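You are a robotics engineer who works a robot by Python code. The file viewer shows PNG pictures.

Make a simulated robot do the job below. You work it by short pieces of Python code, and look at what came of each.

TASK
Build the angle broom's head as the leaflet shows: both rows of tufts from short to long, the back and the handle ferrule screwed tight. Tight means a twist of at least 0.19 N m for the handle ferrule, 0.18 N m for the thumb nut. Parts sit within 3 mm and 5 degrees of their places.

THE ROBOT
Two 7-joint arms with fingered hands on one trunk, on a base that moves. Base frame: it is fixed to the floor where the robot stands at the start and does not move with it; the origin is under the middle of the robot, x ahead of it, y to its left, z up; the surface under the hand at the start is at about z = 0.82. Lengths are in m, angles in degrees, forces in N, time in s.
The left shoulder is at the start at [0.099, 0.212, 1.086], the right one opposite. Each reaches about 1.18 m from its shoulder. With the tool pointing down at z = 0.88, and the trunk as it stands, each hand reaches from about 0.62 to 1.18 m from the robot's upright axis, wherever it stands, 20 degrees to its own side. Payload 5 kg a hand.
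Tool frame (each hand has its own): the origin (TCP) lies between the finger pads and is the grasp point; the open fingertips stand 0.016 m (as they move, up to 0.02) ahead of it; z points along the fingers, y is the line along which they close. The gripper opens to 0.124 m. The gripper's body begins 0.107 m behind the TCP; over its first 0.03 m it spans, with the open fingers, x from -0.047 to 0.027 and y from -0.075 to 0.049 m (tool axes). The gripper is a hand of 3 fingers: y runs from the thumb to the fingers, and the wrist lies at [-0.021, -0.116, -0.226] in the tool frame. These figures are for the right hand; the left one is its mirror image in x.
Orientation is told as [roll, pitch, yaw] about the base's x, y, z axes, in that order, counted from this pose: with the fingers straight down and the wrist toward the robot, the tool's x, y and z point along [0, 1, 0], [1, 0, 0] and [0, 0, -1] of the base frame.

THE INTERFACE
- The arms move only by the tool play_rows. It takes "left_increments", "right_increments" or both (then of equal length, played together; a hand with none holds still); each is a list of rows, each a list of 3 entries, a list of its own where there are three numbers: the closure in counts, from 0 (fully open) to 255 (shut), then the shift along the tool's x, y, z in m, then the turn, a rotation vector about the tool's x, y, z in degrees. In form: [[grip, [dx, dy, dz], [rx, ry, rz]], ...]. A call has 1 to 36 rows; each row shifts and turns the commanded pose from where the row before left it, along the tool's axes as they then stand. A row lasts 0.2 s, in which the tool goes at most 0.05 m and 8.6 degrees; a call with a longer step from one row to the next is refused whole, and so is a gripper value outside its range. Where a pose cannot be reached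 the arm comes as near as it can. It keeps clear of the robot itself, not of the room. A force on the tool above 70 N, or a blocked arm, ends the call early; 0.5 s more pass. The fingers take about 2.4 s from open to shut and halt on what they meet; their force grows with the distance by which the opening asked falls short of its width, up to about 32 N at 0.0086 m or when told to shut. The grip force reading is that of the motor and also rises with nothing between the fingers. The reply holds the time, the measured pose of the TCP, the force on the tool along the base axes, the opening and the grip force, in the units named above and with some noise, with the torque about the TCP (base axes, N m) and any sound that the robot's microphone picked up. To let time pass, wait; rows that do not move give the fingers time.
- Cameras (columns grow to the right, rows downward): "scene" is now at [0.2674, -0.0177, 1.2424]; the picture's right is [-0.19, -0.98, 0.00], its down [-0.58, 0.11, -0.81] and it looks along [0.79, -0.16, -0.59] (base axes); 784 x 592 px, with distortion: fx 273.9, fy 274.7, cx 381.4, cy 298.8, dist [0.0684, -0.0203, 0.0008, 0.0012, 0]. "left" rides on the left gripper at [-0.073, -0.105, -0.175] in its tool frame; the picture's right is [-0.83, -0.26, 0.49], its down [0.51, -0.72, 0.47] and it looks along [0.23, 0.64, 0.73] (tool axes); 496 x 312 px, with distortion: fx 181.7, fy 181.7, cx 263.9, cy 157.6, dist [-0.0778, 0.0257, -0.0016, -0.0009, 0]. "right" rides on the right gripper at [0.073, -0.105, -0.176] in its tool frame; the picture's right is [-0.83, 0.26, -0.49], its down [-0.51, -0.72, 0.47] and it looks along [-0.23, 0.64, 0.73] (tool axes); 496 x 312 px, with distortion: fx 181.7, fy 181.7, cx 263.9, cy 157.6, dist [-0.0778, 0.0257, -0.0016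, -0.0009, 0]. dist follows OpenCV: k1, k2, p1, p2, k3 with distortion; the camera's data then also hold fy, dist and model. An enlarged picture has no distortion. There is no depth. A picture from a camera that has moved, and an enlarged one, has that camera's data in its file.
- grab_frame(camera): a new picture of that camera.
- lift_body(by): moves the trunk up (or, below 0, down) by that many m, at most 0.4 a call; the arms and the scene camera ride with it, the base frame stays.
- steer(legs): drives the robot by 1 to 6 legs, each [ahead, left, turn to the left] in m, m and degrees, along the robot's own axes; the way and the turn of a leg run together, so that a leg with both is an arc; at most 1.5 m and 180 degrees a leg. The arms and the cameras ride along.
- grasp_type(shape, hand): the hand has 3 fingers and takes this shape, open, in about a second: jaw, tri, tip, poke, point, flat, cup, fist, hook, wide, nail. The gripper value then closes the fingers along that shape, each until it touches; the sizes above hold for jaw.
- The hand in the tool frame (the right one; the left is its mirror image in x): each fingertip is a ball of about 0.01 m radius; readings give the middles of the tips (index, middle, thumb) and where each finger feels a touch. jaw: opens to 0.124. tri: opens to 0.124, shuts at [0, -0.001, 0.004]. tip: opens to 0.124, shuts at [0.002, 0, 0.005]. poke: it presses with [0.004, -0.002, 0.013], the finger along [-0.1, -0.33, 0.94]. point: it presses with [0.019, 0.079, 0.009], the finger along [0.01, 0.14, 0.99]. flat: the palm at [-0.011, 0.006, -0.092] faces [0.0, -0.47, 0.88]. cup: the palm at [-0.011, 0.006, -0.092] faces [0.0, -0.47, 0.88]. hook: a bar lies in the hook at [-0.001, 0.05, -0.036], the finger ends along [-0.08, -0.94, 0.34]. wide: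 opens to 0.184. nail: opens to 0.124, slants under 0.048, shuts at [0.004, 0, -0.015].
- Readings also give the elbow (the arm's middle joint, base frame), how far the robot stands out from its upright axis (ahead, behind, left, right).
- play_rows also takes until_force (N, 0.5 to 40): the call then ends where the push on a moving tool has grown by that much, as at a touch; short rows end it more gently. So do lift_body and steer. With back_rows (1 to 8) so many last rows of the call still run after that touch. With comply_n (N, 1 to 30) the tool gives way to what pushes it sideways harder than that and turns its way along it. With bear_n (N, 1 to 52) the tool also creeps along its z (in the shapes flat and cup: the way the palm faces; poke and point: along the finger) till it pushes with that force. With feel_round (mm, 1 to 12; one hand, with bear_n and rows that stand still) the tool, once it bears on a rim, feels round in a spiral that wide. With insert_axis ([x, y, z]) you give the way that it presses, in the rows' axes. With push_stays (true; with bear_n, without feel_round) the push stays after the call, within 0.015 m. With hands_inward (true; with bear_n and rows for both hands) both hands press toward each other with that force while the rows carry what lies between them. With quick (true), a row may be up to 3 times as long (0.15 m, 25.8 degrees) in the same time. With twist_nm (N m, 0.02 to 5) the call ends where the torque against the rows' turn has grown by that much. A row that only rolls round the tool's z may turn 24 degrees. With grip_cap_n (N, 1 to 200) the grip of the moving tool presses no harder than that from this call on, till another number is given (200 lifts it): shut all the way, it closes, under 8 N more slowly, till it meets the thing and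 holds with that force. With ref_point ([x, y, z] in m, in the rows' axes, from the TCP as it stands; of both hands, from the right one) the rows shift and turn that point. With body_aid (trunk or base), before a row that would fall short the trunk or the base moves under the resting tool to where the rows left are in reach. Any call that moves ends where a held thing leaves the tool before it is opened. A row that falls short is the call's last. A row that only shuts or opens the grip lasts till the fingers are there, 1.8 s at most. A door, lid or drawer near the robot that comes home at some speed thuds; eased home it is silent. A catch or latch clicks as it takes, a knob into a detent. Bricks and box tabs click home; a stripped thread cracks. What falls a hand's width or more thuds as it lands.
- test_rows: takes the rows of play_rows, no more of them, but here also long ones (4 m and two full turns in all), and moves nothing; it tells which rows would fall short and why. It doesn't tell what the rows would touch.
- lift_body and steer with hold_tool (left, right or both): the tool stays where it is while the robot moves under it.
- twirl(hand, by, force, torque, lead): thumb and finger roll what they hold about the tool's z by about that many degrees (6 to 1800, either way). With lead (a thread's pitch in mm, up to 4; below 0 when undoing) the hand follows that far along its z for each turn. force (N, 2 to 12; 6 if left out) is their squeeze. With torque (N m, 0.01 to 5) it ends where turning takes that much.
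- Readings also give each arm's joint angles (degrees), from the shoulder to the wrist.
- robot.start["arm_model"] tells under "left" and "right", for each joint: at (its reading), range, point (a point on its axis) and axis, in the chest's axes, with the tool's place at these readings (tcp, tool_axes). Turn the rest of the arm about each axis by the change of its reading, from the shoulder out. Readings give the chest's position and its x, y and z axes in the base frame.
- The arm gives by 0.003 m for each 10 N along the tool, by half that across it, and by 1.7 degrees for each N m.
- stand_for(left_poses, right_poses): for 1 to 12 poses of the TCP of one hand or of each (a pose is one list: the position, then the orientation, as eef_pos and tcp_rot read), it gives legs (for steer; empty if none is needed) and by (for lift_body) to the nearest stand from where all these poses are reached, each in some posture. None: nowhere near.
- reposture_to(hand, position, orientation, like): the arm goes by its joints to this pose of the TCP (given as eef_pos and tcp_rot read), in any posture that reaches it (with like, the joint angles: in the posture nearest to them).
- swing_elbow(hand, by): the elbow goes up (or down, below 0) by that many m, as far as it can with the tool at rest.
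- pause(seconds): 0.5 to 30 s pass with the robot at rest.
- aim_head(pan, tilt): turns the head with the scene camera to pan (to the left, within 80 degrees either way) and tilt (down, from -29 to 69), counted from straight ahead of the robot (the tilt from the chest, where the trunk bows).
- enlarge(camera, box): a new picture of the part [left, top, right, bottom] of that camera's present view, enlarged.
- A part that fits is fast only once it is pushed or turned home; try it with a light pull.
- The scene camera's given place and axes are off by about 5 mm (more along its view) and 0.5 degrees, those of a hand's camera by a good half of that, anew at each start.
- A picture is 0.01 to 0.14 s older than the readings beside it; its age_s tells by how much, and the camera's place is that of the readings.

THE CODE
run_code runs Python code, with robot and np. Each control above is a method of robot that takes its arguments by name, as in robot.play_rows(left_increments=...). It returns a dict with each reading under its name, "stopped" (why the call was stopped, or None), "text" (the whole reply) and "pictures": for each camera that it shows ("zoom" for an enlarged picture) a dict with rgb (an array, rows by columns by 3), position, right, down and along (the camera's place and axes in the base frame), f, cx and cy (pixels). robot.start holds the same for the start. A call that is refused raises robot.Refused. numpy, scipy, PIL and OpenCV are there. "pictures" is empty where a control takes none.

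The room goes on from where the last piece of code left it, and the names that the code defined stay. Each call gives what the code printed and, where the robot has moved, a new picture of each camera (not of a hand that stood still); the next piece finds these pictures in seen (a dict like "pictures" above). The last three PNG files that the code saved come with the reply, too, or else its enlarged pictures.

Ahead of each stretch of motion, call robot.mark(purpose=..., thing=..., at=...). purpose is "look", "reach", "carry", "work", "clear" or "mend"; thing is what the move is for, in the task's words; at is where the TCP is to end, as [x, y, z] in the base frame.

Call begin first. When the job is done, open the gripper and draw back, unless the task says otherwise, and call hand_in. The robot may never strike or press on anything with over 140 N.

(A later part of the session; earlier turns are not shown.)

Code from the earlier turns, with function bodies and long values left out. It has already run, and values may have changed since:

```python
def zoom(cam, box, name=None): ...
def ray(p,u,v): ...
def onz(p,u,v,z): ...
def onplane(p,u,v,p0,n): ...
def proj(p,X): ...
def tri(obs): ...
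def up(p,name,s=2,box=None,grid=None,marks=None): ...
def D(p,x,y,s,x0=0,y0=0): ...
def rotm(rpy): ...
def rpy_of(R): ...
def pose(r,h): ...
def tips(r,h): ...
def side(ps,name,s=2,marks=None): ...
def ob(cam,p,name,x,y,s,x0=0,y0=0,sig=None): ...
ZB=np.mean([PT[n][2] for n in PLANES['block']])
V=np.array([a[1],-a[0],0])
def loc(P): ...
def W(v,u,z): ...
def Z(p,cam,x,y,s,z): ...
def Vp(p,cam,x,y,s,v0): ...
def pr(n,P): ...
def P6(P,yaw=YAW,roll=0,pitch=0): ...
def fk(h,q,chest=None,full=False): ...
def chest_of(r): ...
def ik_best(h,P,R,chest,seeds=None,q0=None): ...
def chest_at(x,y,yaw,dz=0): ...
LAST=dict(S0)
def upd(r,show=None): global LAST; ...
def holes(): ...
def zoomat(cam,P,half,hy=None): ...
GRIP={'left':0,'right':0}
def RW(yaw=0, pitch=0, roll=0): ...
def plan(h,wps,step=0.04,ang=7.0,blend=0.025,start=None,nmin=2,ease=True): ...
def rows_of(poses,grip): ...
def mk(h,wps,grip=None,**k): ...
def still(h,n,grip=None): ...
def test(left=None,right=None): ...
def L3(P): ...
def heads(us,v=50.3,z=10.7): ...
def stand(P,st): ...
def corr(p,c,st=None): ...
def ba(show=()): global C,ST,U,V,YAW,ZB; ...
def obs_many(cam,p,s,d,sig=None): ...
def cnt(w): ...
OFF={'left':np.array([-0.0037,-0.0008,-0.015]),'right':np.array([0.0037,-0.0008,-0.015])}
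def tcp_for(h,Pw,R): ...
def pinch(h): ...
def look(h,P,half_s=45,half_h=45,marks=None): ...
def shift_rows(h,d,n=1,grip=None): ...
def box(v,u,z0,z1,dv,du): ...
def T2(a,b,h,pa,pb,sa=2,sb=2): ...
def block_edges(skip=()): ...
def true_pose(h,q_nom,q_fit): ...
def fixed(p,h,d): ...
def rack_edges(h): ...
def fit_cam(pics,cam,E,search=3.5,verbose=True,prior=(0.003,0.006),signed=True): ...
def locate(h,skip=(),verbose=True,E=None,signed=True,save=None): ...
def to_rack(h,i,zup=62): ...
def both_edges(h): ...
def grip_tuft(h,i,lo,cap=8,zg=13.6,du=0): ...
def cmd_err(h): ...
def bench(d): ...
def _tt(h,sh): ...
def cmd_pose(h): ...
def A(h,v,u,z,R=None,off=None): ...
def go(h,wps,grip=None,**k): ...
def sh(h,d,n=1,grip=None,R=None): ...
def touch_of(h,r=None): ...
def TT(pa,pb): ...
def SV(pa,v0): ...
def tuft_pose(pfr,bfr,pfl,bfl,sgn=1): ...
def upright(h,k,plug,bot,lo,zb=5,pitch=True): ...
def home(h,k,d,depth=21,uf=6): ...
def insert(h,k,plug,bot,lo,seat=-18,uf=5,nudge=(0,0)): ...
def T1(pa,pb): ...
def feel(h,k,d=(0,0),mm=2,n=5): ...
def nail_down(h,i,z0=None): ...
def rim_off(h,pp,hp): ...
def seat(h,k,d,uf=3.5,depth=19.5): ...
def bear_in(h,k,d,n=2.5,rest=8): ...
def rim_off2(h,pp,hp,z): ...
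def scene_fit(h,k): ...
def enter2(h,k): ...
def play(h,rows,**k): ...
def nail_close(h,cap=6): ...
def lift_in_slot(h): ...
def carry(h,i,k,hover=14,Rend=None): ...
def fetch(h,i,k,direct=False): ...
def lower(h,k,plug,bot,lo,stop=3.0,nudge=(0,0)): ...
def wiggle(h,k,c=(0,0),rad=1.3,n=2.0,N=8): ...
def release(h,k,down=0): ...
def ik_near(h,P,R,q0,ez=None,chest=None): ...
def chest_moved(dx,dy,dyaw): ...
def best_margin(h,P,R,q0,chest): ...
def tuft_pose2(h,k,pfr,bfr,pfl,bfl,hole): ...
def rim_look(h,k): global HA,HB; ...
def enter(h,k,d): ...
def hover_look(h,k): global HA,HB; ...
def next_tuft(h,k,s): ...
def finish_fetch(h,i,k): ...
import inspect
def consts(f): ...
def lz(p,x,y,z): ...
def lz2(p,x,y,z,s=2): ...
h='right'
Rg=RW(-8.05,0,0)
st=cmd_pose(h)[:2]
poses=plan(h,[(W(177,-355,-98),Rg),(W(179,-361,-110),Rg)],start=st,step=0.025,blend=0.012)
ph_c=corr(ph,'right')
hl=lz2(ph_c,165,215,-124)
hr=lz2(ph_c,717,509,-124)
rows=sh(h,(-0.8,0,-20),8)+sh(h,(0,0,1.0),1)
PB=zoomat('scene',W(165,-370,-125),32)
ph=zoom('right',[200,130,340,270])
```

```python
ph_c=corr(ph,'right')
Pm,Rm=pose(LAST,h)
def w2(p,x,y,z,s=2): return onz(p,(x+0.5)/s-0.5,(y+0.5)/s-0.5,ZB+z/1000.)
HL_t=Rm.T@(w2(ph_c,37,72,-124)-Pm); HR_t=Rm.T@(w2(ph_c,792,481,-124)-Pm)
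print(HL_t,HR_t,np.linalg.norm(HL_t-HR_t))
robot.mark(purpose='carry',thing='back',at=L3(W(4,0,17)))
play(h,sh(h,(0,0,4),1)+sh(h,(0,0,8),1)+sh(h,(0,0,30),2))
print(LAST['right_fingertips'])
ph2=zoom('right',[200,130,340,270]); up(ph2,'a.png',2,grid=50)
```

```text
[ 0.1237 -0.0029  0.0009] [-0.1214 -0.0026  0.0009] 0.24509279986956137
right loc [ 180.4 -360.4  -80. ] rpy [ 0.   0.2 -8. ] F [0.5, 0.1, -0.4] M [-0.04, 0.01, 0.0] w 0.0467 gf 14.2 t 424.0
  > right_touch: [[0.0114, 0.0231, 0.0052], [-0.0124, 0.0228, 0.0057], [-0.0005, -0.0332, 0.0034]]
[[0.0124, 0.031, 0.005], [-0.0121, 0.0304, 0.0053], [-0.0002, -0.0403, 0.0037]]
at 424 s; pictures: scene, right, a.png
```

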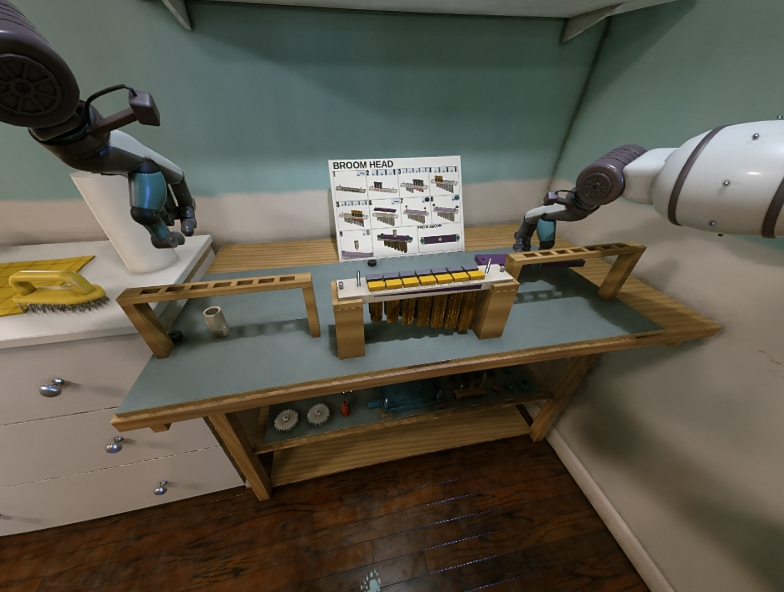

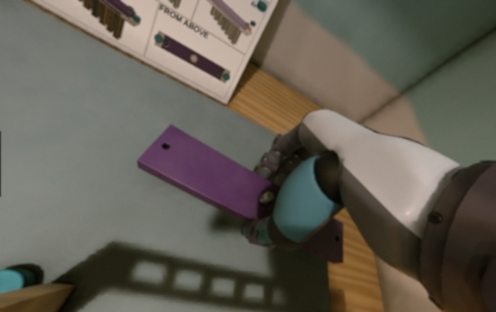

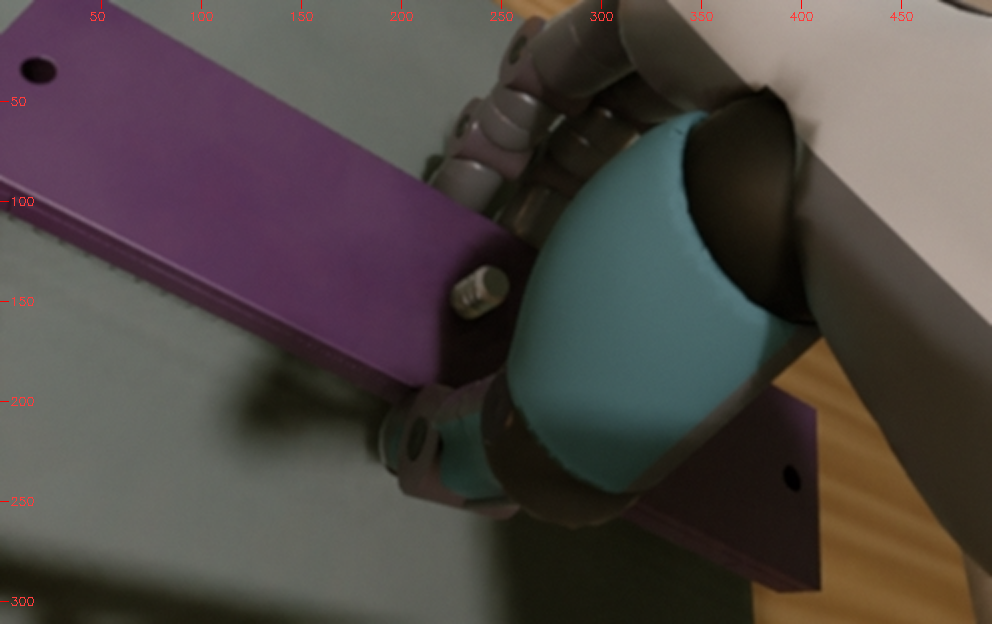

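```python
st=cmd_pose(h)[:2]
Rb=RW(0,0,0)
poses=plan(h,[(W(178,-350,72),RW(-7,0,0)),(W(4,-2,74),Rb),(W(4,-2,58),Rb)],start=st,step=0.035,blend=0.035)
for p_,r_ in poses: print(np.round(loc(p_)),end=' ')
rows=rows_of(poses,255)+still(h,1,255)
print(test(right=rows))
play(h,rows)
def back_look(z):
    global BS,BH,BSL,BSR,BHL,BHR
    BSL=zoomat('scene',W(0,122,z),28); BSR=zoomat('scene',W(0,-122,z),25)
    BHL=zoomat('right',W(0,122,z),36); BHR=zoomat('right',W(0,-122,z),22)
    up(BSL,'a.png',1,grid=50); up(BSR,'b.png',1,grid=50)
    up(BHL,'c1.png',1.5,grid=50); up(BHR,'c2.png',1.5,grid=50)
    from PIL import Image
    a_=Image.open('c1.png'); b_=Image.open('c2.png'); im=Image.new('RGB',(a_.width+b_.width,a_.height)); im.paste(a_,(0,0)); im.paste(b_,(a_.width,0)); im.save('c.png')
    for f_ in ('a.png','b.png'): Image.open(f_).copy().save(f_)
    im.save('c.png')
back_look(30)
```

```text
[ 180. -362.  -81.] [ 180. -361.  -68.] [ 179. -358.  -35.] [ 179. -356.   -2.] [ 178. -353.   31.] [ 175. -344.   62.] [ 162. -317.   72.] [ 147. -288.   72.] [ 132. -258.   73.] [ 117. -229.   73.] [ 103. -199.   73.] [  88. -170.   73.] [  73. -140.   73.] [  58. -111.   73.] [ 43. -81.  74.] [ 29. -51.  74.] [ 14. -22.  74.] [ 4. -2. 68.] [ 4. -2. 58.] every row is in reach
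right fingertips at the last pose, as now bent (base frame): [[0.573, -0.11, 1.024], [0.57, -0.133, 1.024], [0.501, -0.112, 1.025]]
right loc [ 5.1  1.2 59.3] rpy [0.1 0.2 0.1] F [0.6, -0.1, -1.5] M [0.0, -0.01, 0.02] w 0.0467 gf 13.8 t 428.2
  > right_touch: [[0.0121, 0.0237, 0.005], [-0.0116, 0.0229, 0.0045], [-0.0002, -0.0323, 0.004]]
Traceback (most recent call last):
  File "code135", line 18, in <module>
    back_look(30)
    ~~~~~~~~~^^^^
  File "code135", line 13, in back_look
    up(BHL,'c1.png',1.5,grid=50); up(BHR,'c2.png',1.5,grid=50)
    ~~^^^^^^^^^^^^^^^^^^^^^^^^^^
  File "code5", line 37, in up
    for x in range((x0//grid+1)*grid,x0+im.shape[1]//s,grid):
             ~~~~~^^^^^^^^^^^^^^^^^^^^^^^^^^^^^^^^^^^^^^^^^^
TypeError: 'float' object cannot be interpreted as an integer
at 428 s; pictures: scene, right, a.png, b.png
```

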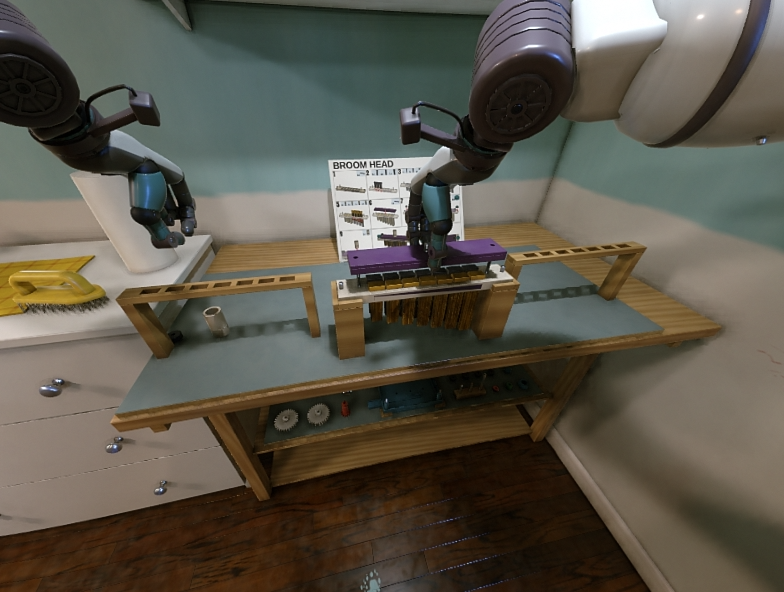

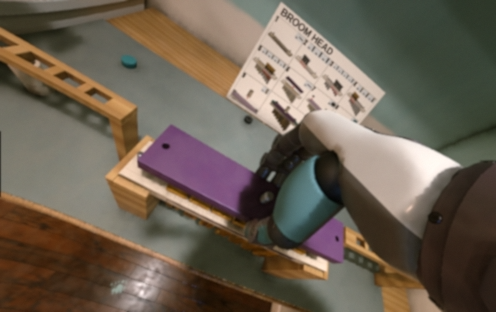

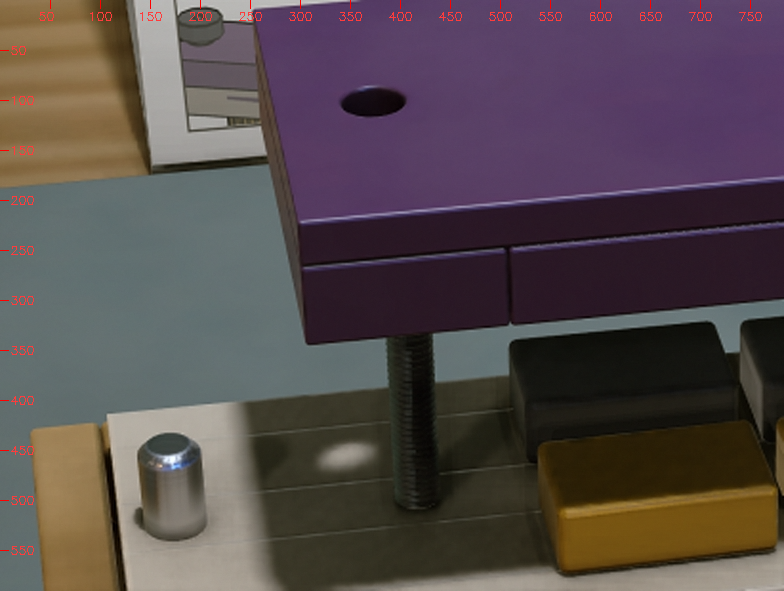

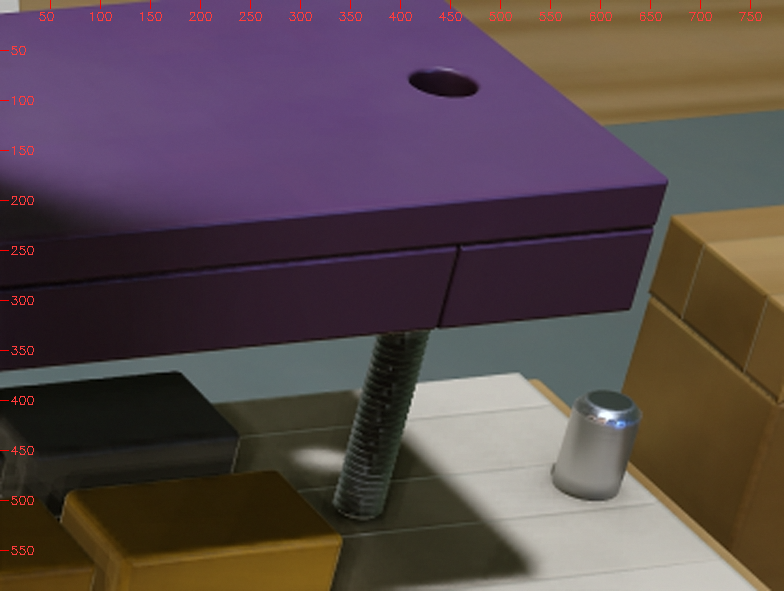

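```python
BHL=zoom('right',[105,115,215,205]); BHR=zoom('right',[290,215,370,290])
up(BHL,'a.png',2,grid=50); up(BHR,'b.png',2,grid=50)
```

```text
at 428 s; pictures: a.png, b.png
```

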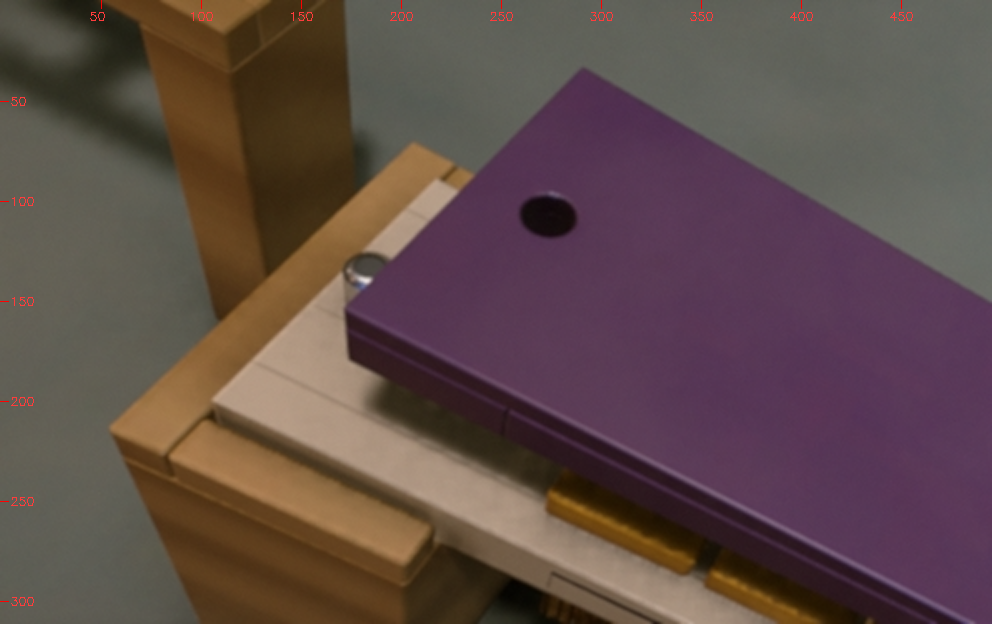

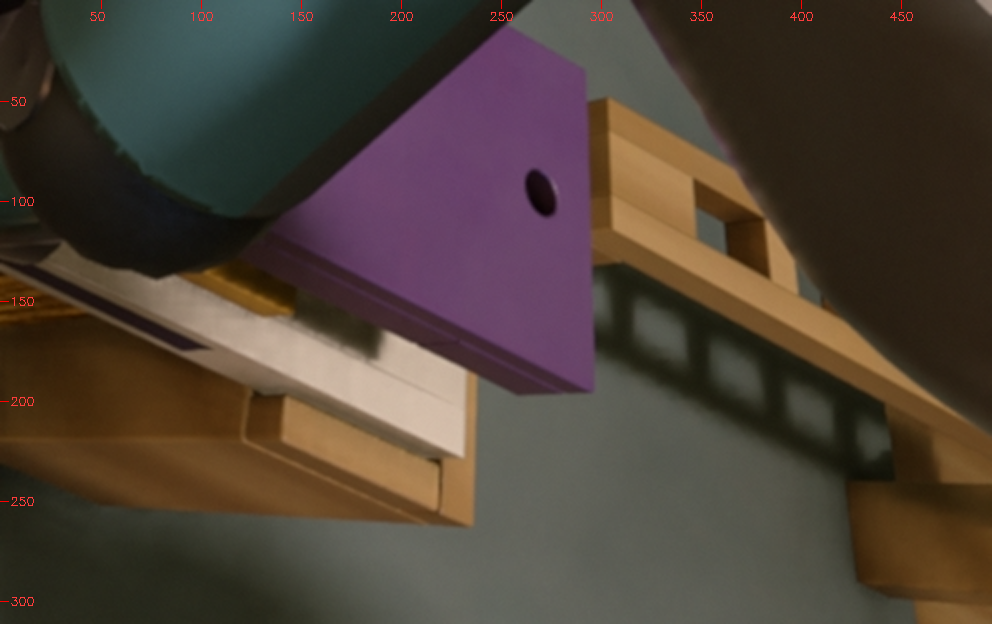

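```python
def px2(x,y,s=2): return ((x+0.5)/s-0.5,(y+0.5)/s-0.5)
def rayc(p,x,y):
    d=np.array(p['along'])+np.array(p['right'])*(x-p['cx'])/p['f']+np.array(p['down'])*(y-p['cy'])/p['f']
    return np.array(p['position']),d/np.linalg.norm(d)
def tri2(a,b):
    M=np.zeros((3,3)); y=np.zeros(3)
    for o,d in (a,b):
        Q=np.eye(3)-np.outer(d,d); M+=Q; y+=Q@o
    X=np.linalg.solve(M,y)
    e=[np.linalg.norm(np.cross(X-o,d)) for o,d in (a,b)]
    return X,sum(e)*1000
sL=corr(BSL,'scene'); sR=corr(BSR,'scene'); hL=corr(BHL,'right'); hR=corr(BHR,'right')
print('scene refs',lz(sL,170,443,12.5),lz(sL,107,414,0),lz(sL,417,502,0),'|',lz(sR,610,401,12.5),lz(sR,521,373,0),lz(sR,357,511,0))
print('hand refs',lz2(hL,368,267,12.5),lz2(hL,438,180,0),lz2(hL,213,400,0),lz2(hR,464,457,0))
for n_,(ps_,a_,ph_,b_) in dict(holeL=(sL,(373.5,101),hL,(549,214)),cL=(sL,(300,222),hL,(346,311)),cLb=(sL,(307,343),hL,(349,358)),pegL=(sL,(170,443),hL,(368,267)),blkL=(sL,(107,414),hL,(438,180)),holeR=(sR,(444,82),hR,(542,192)),cR=(sR,(668,181),hR,(595,391)),cRb=(sR,(630,309),hR,(520,394))).items():
    X,e=tri2(rayc(ps_,*a_),rayc(ph_,*px2(*b_))); print(n_,np.round(loc(X),1),round(e,1))
Pm,Rm=pose(LAST,h); print(loc(Pm+Rm@HL_t),loc(Pm+Rm@HR_t), loc(cmd_pose(h)[0]))
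```

```text
scene refs [  0.7 152.1  12.5] [ 29.2 159.3   0. ] [  0.5 121.4   0. ] | [   0.5 -154.1   12.5] [  29.2 -161.9    0. ] [   0.7 -123.4    0. ]
hand refs [  0.9 151.9  12.5] [ 29.  158.4   0. ] [-26.6 158.6   0. ] [ -25.9 -160.1    0. ]
holeL [  2.3 123.9  57. ] 0.0
cL [-25.6 135.3  56.9] 0.6
cLb [-25.2 135.6  40.7] 0.4
pegL [  1.  152.   12.3] 0.0
blkL [ 29.4 159.   -0.4] 0.8
holeR [   3.3 -121.2   56.3] 1.3
cR [ -24.5 -133.3   56.1] 1.2
cRb [ -24.5 -133.3   40.1] 1.1
[  2.0144 124.9068  58.6209] [   2.7305 -120.1846   58.1925] [ 4.0801 -1.3638 58.6668]
at 428 s; pictures: scene
```

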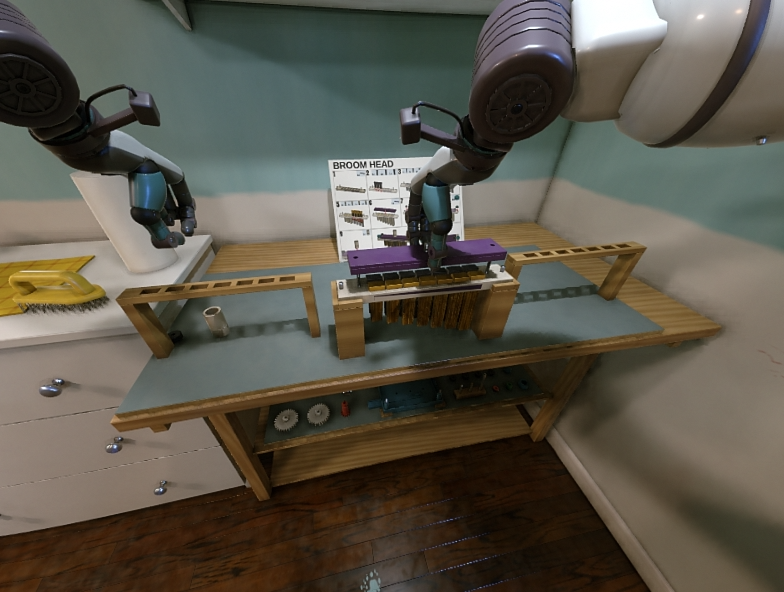

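```python
st=cmd_pose(h)[:2]
Rb=RW(0.05,0,0)
play(h,rows_of(plan(h,[(W(3.5,-1.6,52),Rb)],start=st,step=0.004),255)+still(h,1,255))
print(loc(cmd_pose(h)[0]))
```

```text
right loc [ 3.8 -0.1 52.9] rpy [0.1 0.2 0.1] F [-0.2, 0.8, -1.6] M [0.01, 0.02, 0.04] w 0.0467 gf 12.9 t 429.0
  > right_touch: [[0.0124, 0.0243, 0.0053], [-0.0122, 0.023, 0.0054], [-0.0005, -0.0319, 0.0035]]
[ 3.6115 -1.87   51.5512]
at 429 s; pictures: scene, right
```

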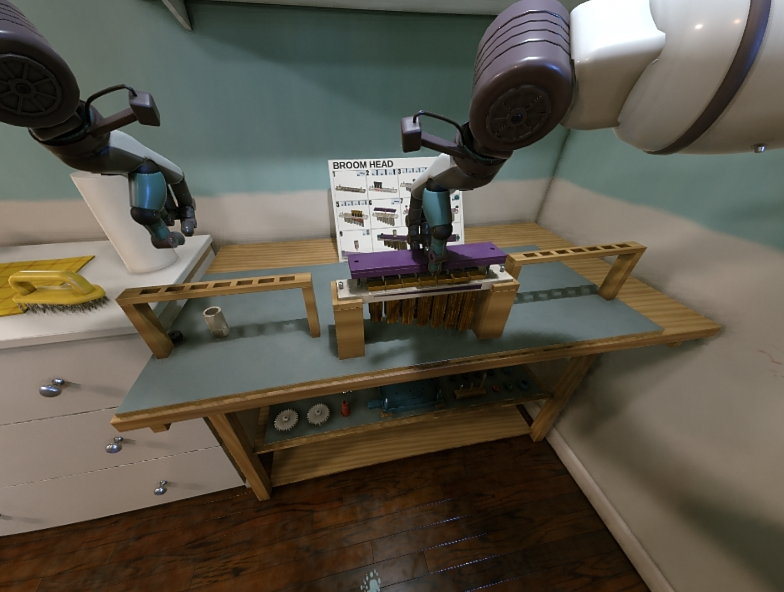

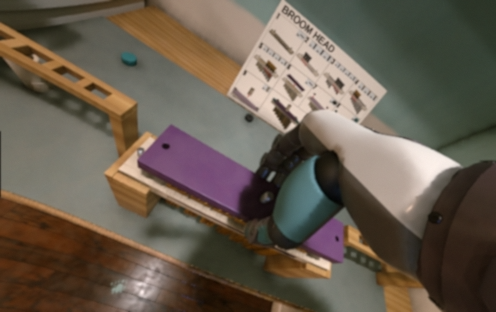

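```python
play(h,sh(h,(-0.2,-0.9,-1.5),1)+sh(h,(0,0,-10),5),until_force=3)
print(loc(cmd_pose(h)[0]))
BSL=zoomat('scene',W(0,122,22),28); BSR=zoomat('scene',W(0,-122,22),25); up(BSL,'a.png',1,grid=50); up(BSR,'b.png',1,grid=50)
```

```text
right loc [ 3.7 -3.1 40.3] rpy [0.1 0.2 0.1] F [0.1, -0.4, -1.5] M [-0.03, 0.0, -0.01] w 0.0467 gf 13.6 t 430.6
  > right_touch: [[0.0113, 0.0239, 0.0051], [-0.0125, 0.0227, 0.0059], [0.0001, -0.0325, 0.005]]
[ 3.2707 -2.8416 39.9488]
at 431 s; pictures: scene, right, a.png, b.png
```

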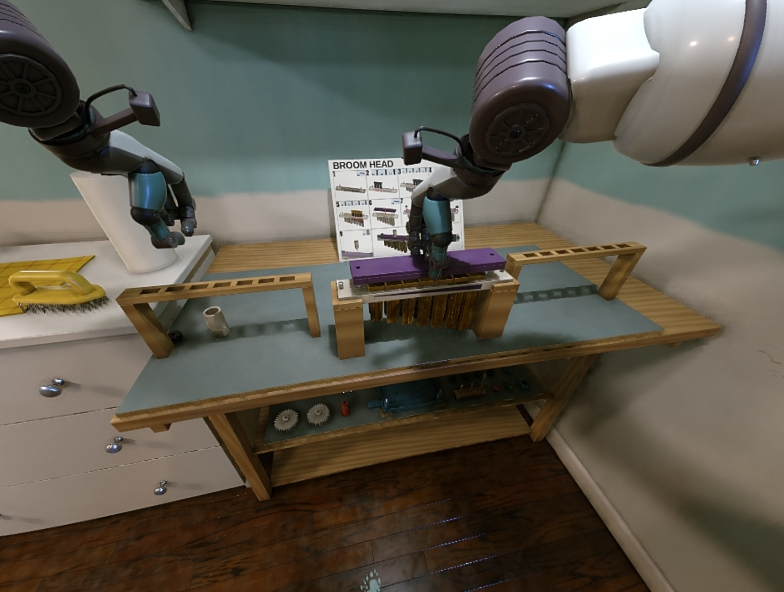

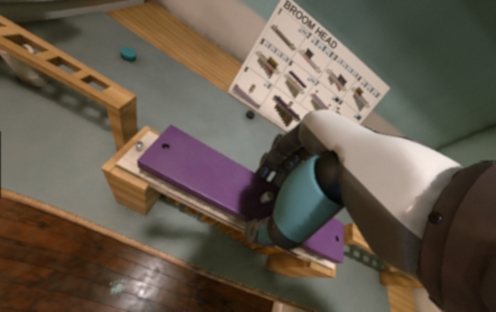

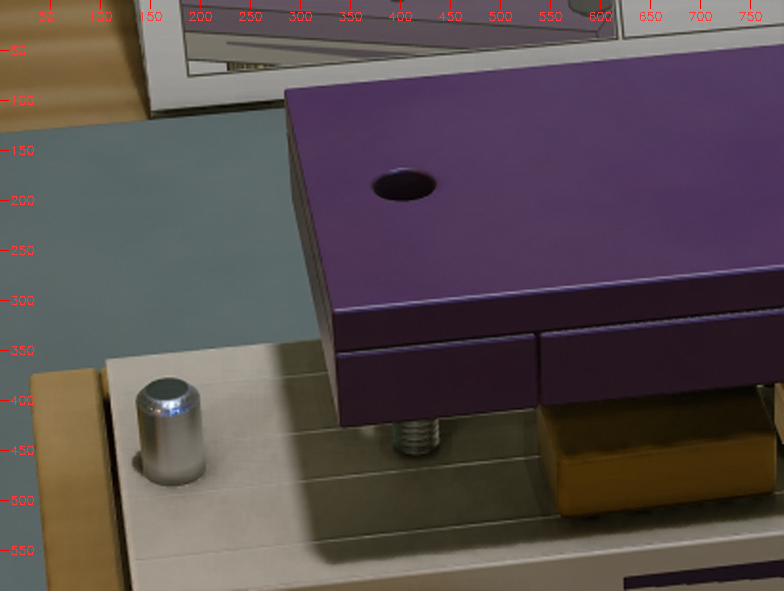

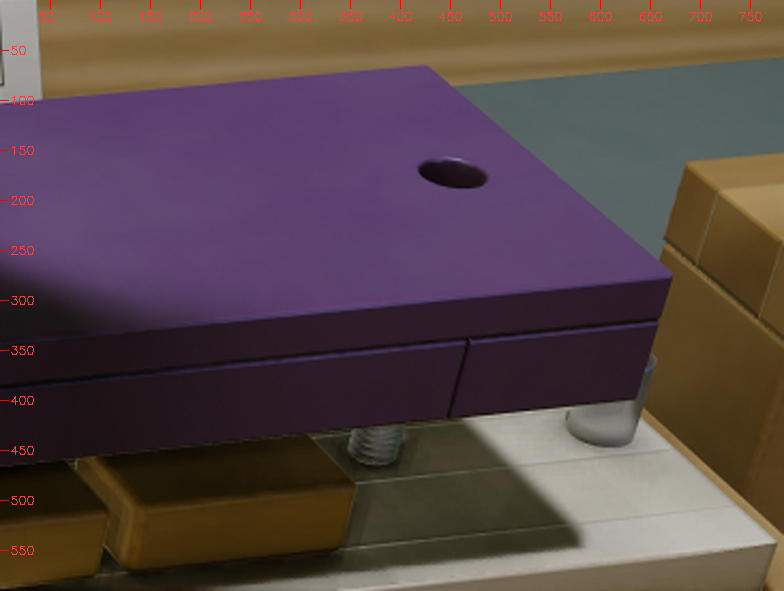

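```python
play(h,sh(h,(0.1,1.4,-3),1)+sh(h,(0,0,-22),9),until_force=4)
print(loc(cmd_pose(h)[0]))
BSL=zoomat('scene',W(0,122,12),28); BSR=zoomat('scene',W(0,-122,12),25); up(BSL,'a.png',1,grid=50); up(BSR,'b.png',1,grid=50)
```

```text
right loc [ 2.7 -0.4 16.7] rpy [0.1 0.2 0.1] F [0.7, -0.7, -0.2] M [-0.03, -0.04, 0.04] w 0.0474 gf 14.0 t 433.5
STOPPED: stopped in row 10 (right hand): the force on the tool changed by as much as was asked; the commanded pose now lies on the row's line, as far along as the tool got
  > right_touch: [[0.0133, 0.0241, 0.0046], [-0.0127, 0.0245, 0.0055], [0.0009, -0.0321, 0.003]]
[ 3.5158 -1.5083 17.4898]
at 433 s; pictures: scene, right, a.png, b.png
```

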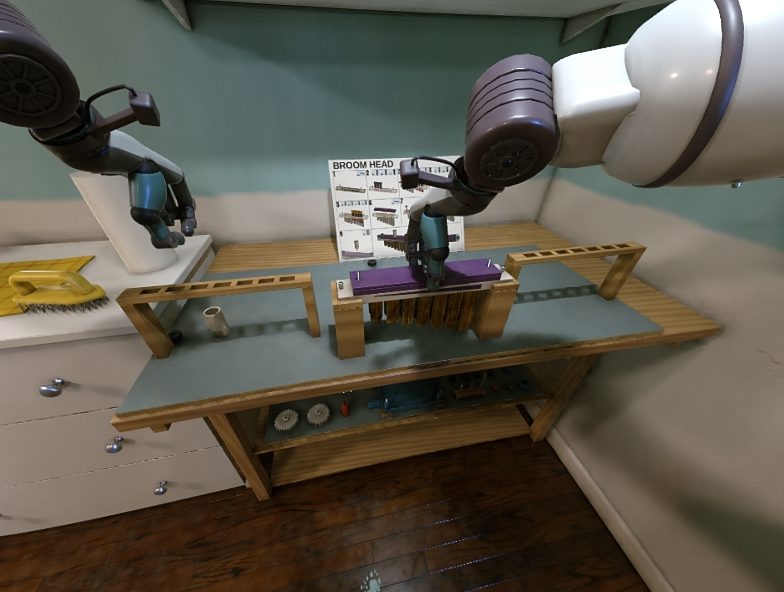

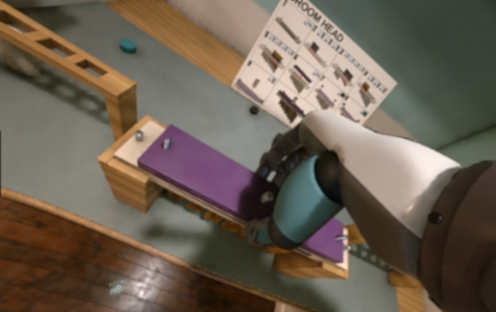

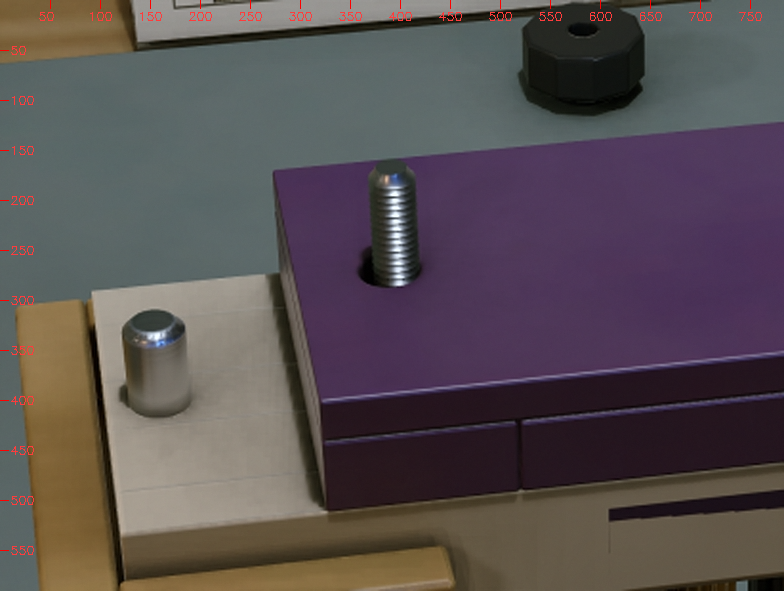

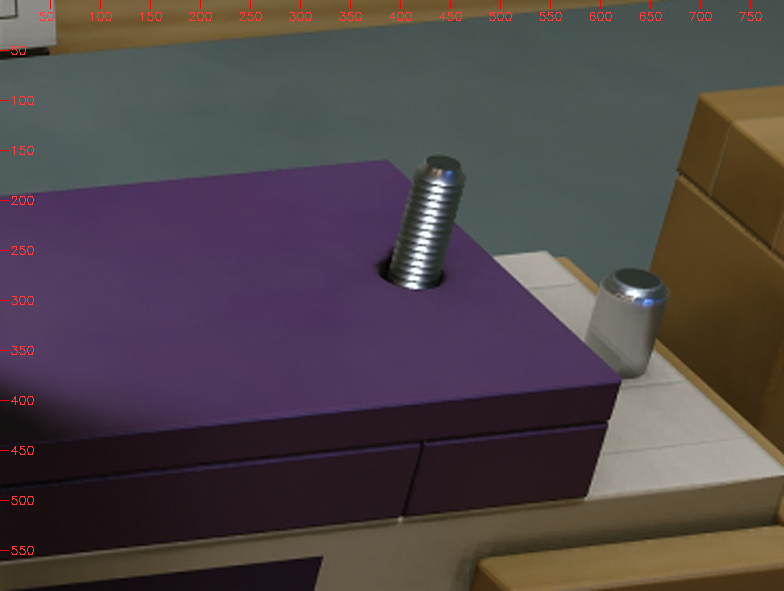

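```python
robot.mark(purpose='clear',thing='back',at=L3(W(25,0,75)))
play(h,still(h,1,cnt(72)),show=False)
st=cmd_pose(h)[:2]
play(h,rows_of(plan(h,[(W(3,-1,52),None),(W(25,0,75),None)],start=st,step=0.025,blend=0.012),cnt(90)))
r=robot.grasp_type(shape='nail',hand='right'); upd(r,['right']); GRIP['right']=0
N1s=zoomat('scene',W(319,47,-130),16); up(N1s,'a.png',1,grid=50)
pl=robot.grab_frame(camera='left')['pictures']['left']; up(pl,'b.png',2,grid=50)
N1h=zoomat('right',W(319,47,-130),30); up(N1h,'c.png',2,grid=50)
```

```text
> right_mean force: [0.18, -0.21, 0.06]
right loc [25.1  0.9 75. ] rpy [0.1 0.2 0.1] F [-0.5, -0.5, -0.6] M [0.02, -0.03, -0.01] w 0.0895 gf 0.0 t 436.3
right loc [27.6 -0.4 74.7] rpy [0.1 0.2 0.1] F [-0.1, 0.4, -0.8] M [-0.02, 0.02, 0.0] w 0.1158 gf 0.0 t 437.2
at 437 s; pictures: scene, right, a.png, b.png, c.png
```

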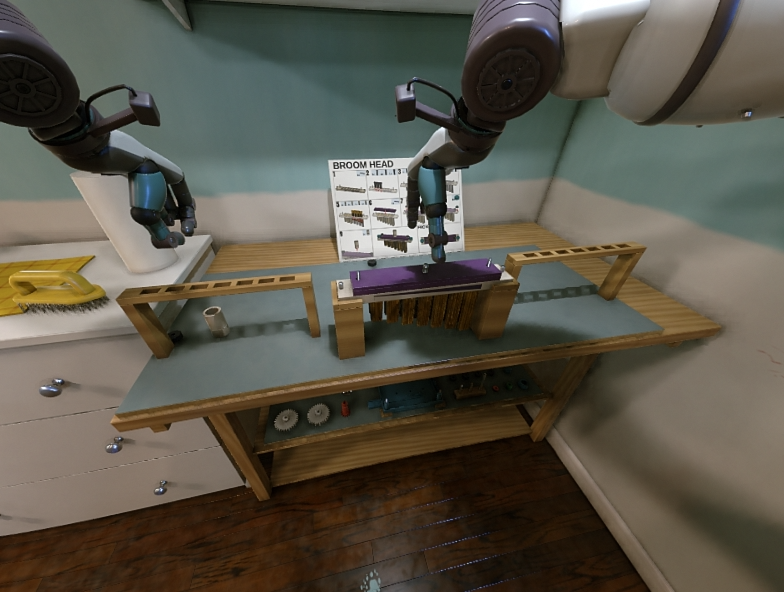

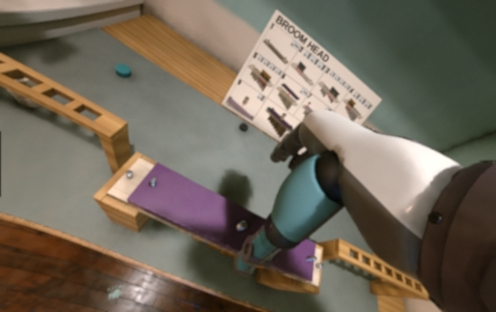

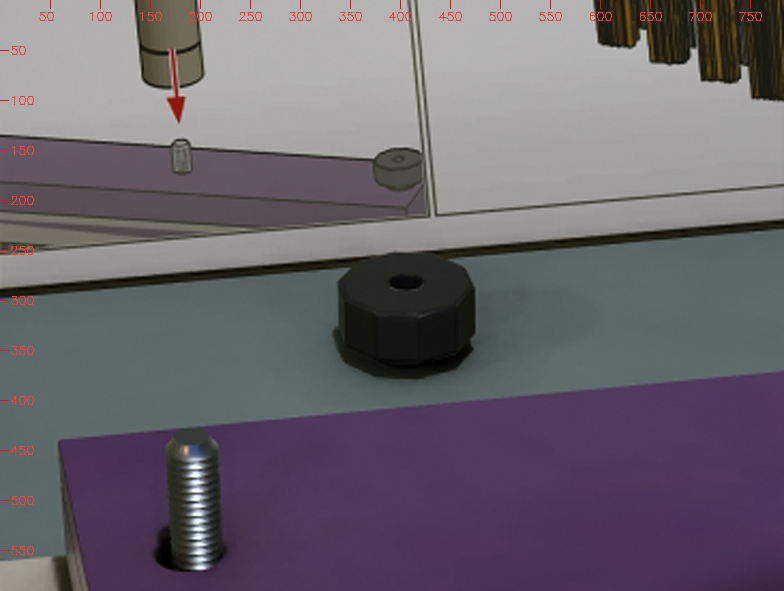

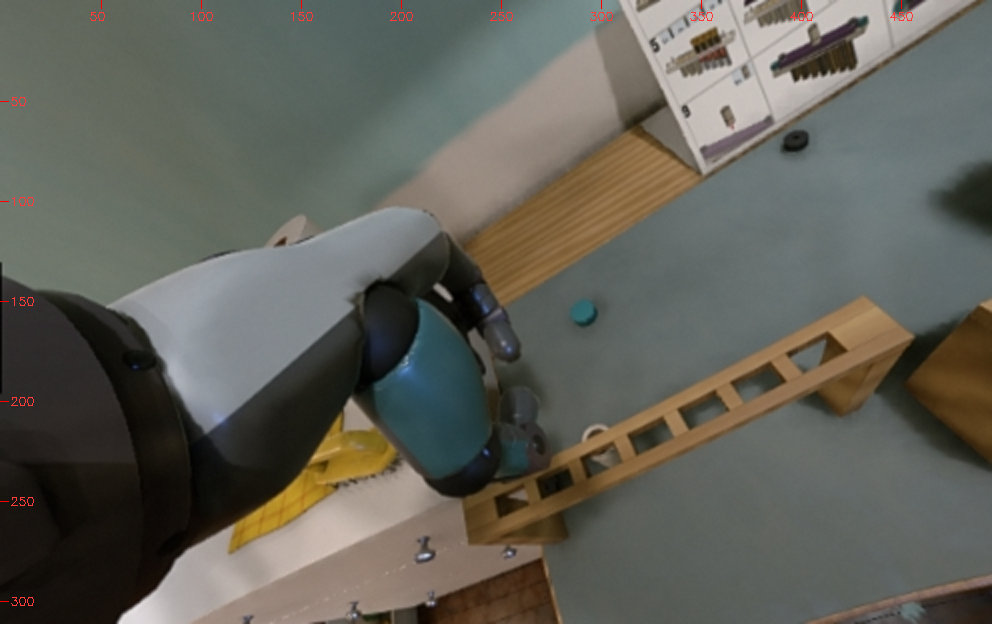

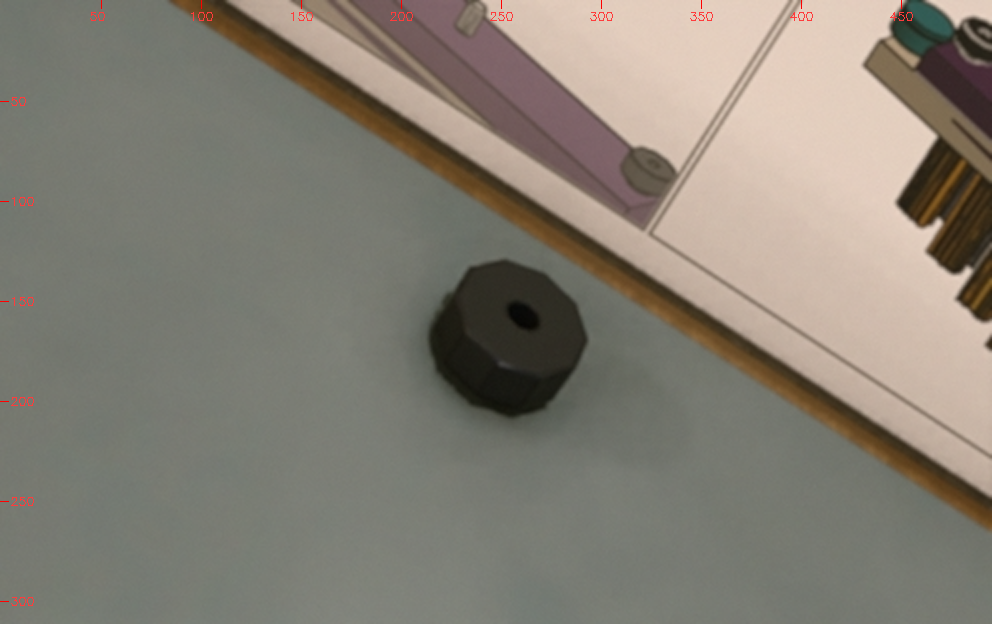

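```python
N1l=zoomat('left',W(319,47,-130),30); up(N1l,'a.png',2,grid=50)
cs=corr(N1s,'scene'); ch=corr(N1h,'right')
X,e=tri2(rayc(cs,405.5,282),rayc(ch,*px2(522,316))); print('hole',loc(X),e)
for z in (-124,-125,-126,-127): print(z,lz(cs,405.5,282,z),lz2(ch,522,316,z))
z=-126
print('top corners',[lz(cs,x,y,z) for x,y in ((338,278),(346,298),(376,312),(419,314),(458,303),(474,286),(468,265),(437,255),(397,252),(358,261))])
print('leaflet foot',lz(cs,100,291,-140),lz(cs,700,232,-140))
# thread pitch
TS=zoomat('scene',W(0,122,24),7); up(TS,'b.png',1,grid=50)
ct=corr(TS,'scene')
pts=np.array([proj(ct,W(-2.5,121.5,z_)) for z_ in np.arange(17,29,0.02)]).reshape(-1,2)
import scipy.ndimage as ndi
g=TS['rgb'].astype(float).mean(2)
prof=np.mean([ndi.map_coordinates(g,[pts[:,1],pts[:,0]+dx],order=1) for dx in range(-15,16,3)],0)
prof-=ndi.uniform_filter1d(prof,100)
fr=np.arange(0.4,2.0,0.005); zz=np.arange(17,29,0.02)
amp=[abs(np.sum(prof*np.hanning(len(zz))*np.exp(2j*np.pi*f_*zz))) for f_ in fr]
print('pitch',1/fr[np.argmax(amp)])
pl2=zoom('scene',[100,230,250,380]); up(pl2,'c.png',1,grid=50)
```

```text
hole [ 319.4234   45.9687 -126.0689] 1.2460301061467909
-124 [ 316.    47.1 -124. ] [ 317.    45.6 -124. ]
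-125 [ 317.8   46.8 -125. ] [ 318.    45.5 -125. ]
-126 [ 319.7   46.5 -126. ] [ 319.1   45.4 -126. ]
-127 [ 321.5   46.3 -127. ] [ 320.1   45.3 -127. ]
top corners [array([ 323.7,   59.2, -126. ]), array([ 315.4,   58.9, -126. ]), array([ 308.8,   54.1, -126. ]), array([ 306.5,   46.1, -126. ]), array([ 309.4,   38. , -126. ]), array([ 315.6,   33.7, -126. ]), array([ 324.3,   33.4, -126. ]), array([ 329.5,   38.6, -126. ]), array([ 332.2,   46.2, -126. ]), array([ 329.9,   54.3, -126. ])]
leaflet foot [ 352.9  103.4 -140. ] [ 355.3  -20.6 -140. ]
pitch 1.0050251256281402
at 437 s; pictures: a.png, b.png, c.png
```

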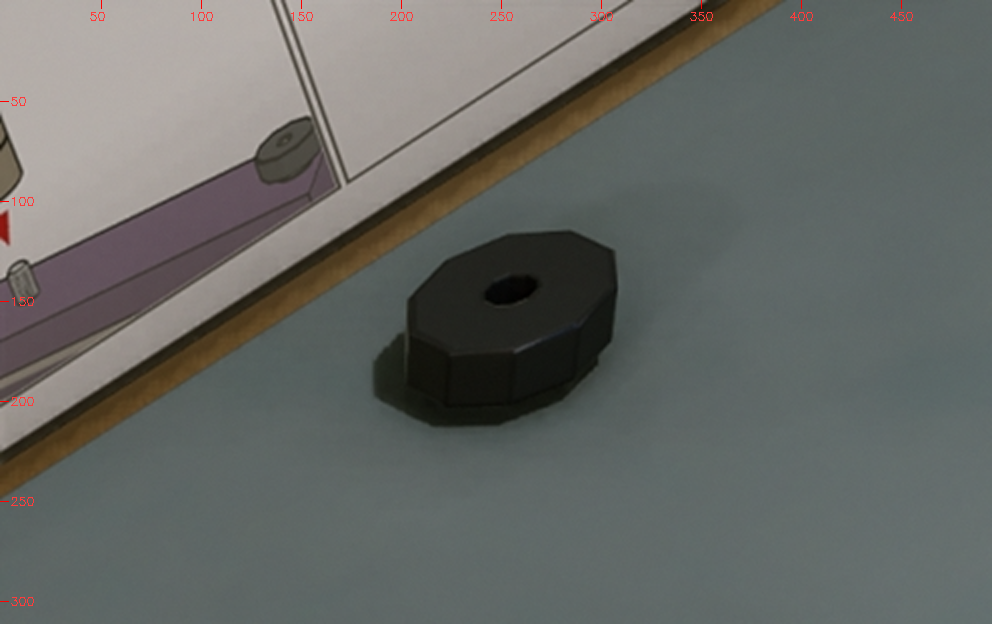

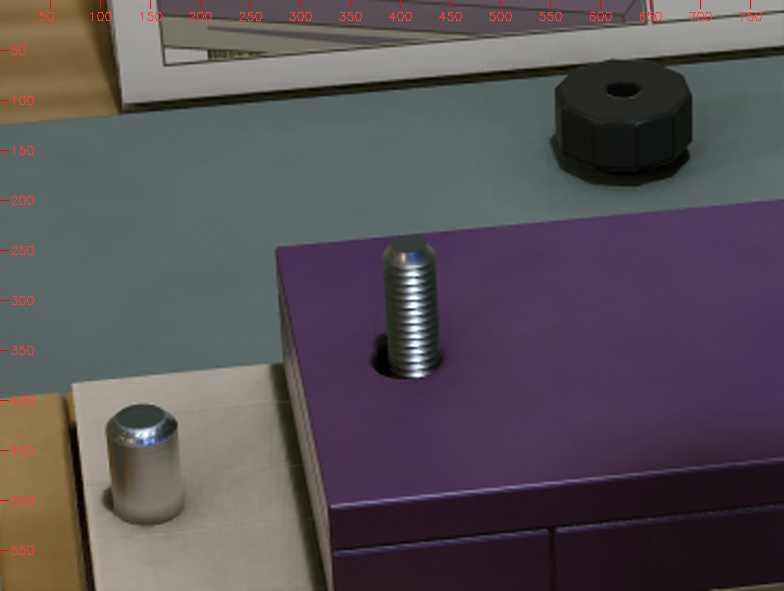

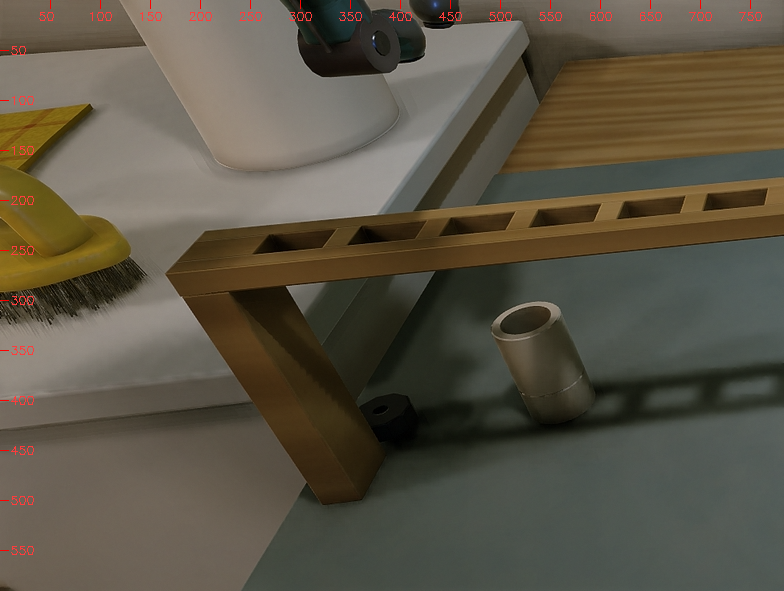

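```python
ps_=zoom('scene',[320,150,380,200]); up(ps_,'a.png',1,grid=50)
pr_=zoom('right',[250,0,310,50]); up(pr_,'b.png',2,grid=50)
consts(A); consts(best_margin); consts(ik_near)
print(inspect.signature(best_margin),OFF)
h='right'
for yw in (54,72,90):
    Rn=RW(yw,0,0)
    Pn=W(319.4,46,-140)-Rn@np.array([0.004,0,-0.005])
    st=cmd_pose(h)[:2]
    Ps=W(0,-122.3,31)-Rn@np.array([0.004,0,-0.005])
    poses=plan(h,[(Pn+[0,0,0.16]-0.06*V,Rn),(Pn,Rn),(Pn+[0,0,0.21]-0.06*V,Rn),(Ps+[0,0,0.03],Rn),(Ps,Rn)],start=st,step=0.1,ang=20,blend=0.003)
    print(yw,len(poses),test(right=rows_of(poses,cnt(35))))
```

```text
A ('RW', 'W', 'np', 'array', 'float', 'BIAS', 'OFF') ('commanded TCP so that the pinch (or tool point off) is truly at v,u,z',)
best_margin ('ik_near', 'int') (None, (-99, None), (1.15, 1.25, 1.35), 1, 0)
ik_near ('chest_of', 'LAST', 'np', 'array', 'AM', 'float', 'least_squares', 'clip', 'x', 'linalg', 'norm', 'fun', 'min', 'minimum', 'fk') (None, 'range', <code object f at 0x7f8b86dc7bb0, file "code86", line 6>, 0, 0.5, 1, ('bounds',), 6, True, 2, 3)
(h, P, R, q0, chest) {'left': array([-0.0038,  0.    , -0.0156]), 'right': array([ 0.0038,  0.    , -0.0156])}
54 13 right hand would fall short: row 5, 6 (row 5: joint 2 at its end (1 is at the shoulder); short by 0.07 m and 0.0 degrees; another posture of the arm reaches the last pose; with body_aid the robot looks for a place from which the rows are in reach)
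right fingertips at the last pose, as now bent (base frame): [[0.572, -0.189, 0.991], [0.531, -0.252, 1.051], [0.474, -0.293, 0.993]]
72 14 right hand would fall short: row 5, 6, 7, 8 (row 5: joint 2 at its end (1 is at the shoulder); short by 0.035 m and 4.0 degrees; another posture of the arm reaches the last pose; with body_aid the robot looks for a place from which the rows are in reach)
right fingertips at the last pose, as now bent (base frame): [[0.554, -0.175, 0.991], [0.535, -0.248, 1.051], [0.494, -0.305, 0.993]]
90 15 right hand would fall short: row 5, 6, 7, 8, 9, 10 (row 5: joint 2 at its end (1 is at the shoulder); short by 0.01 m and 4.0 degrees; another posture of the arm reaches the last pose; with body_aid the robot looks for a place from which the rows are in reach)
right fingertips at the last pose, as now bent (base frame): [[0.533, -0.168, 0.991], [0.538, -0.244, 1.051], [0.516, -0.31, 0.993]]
at 437 s; pictures: scene, a.png, b.png
```

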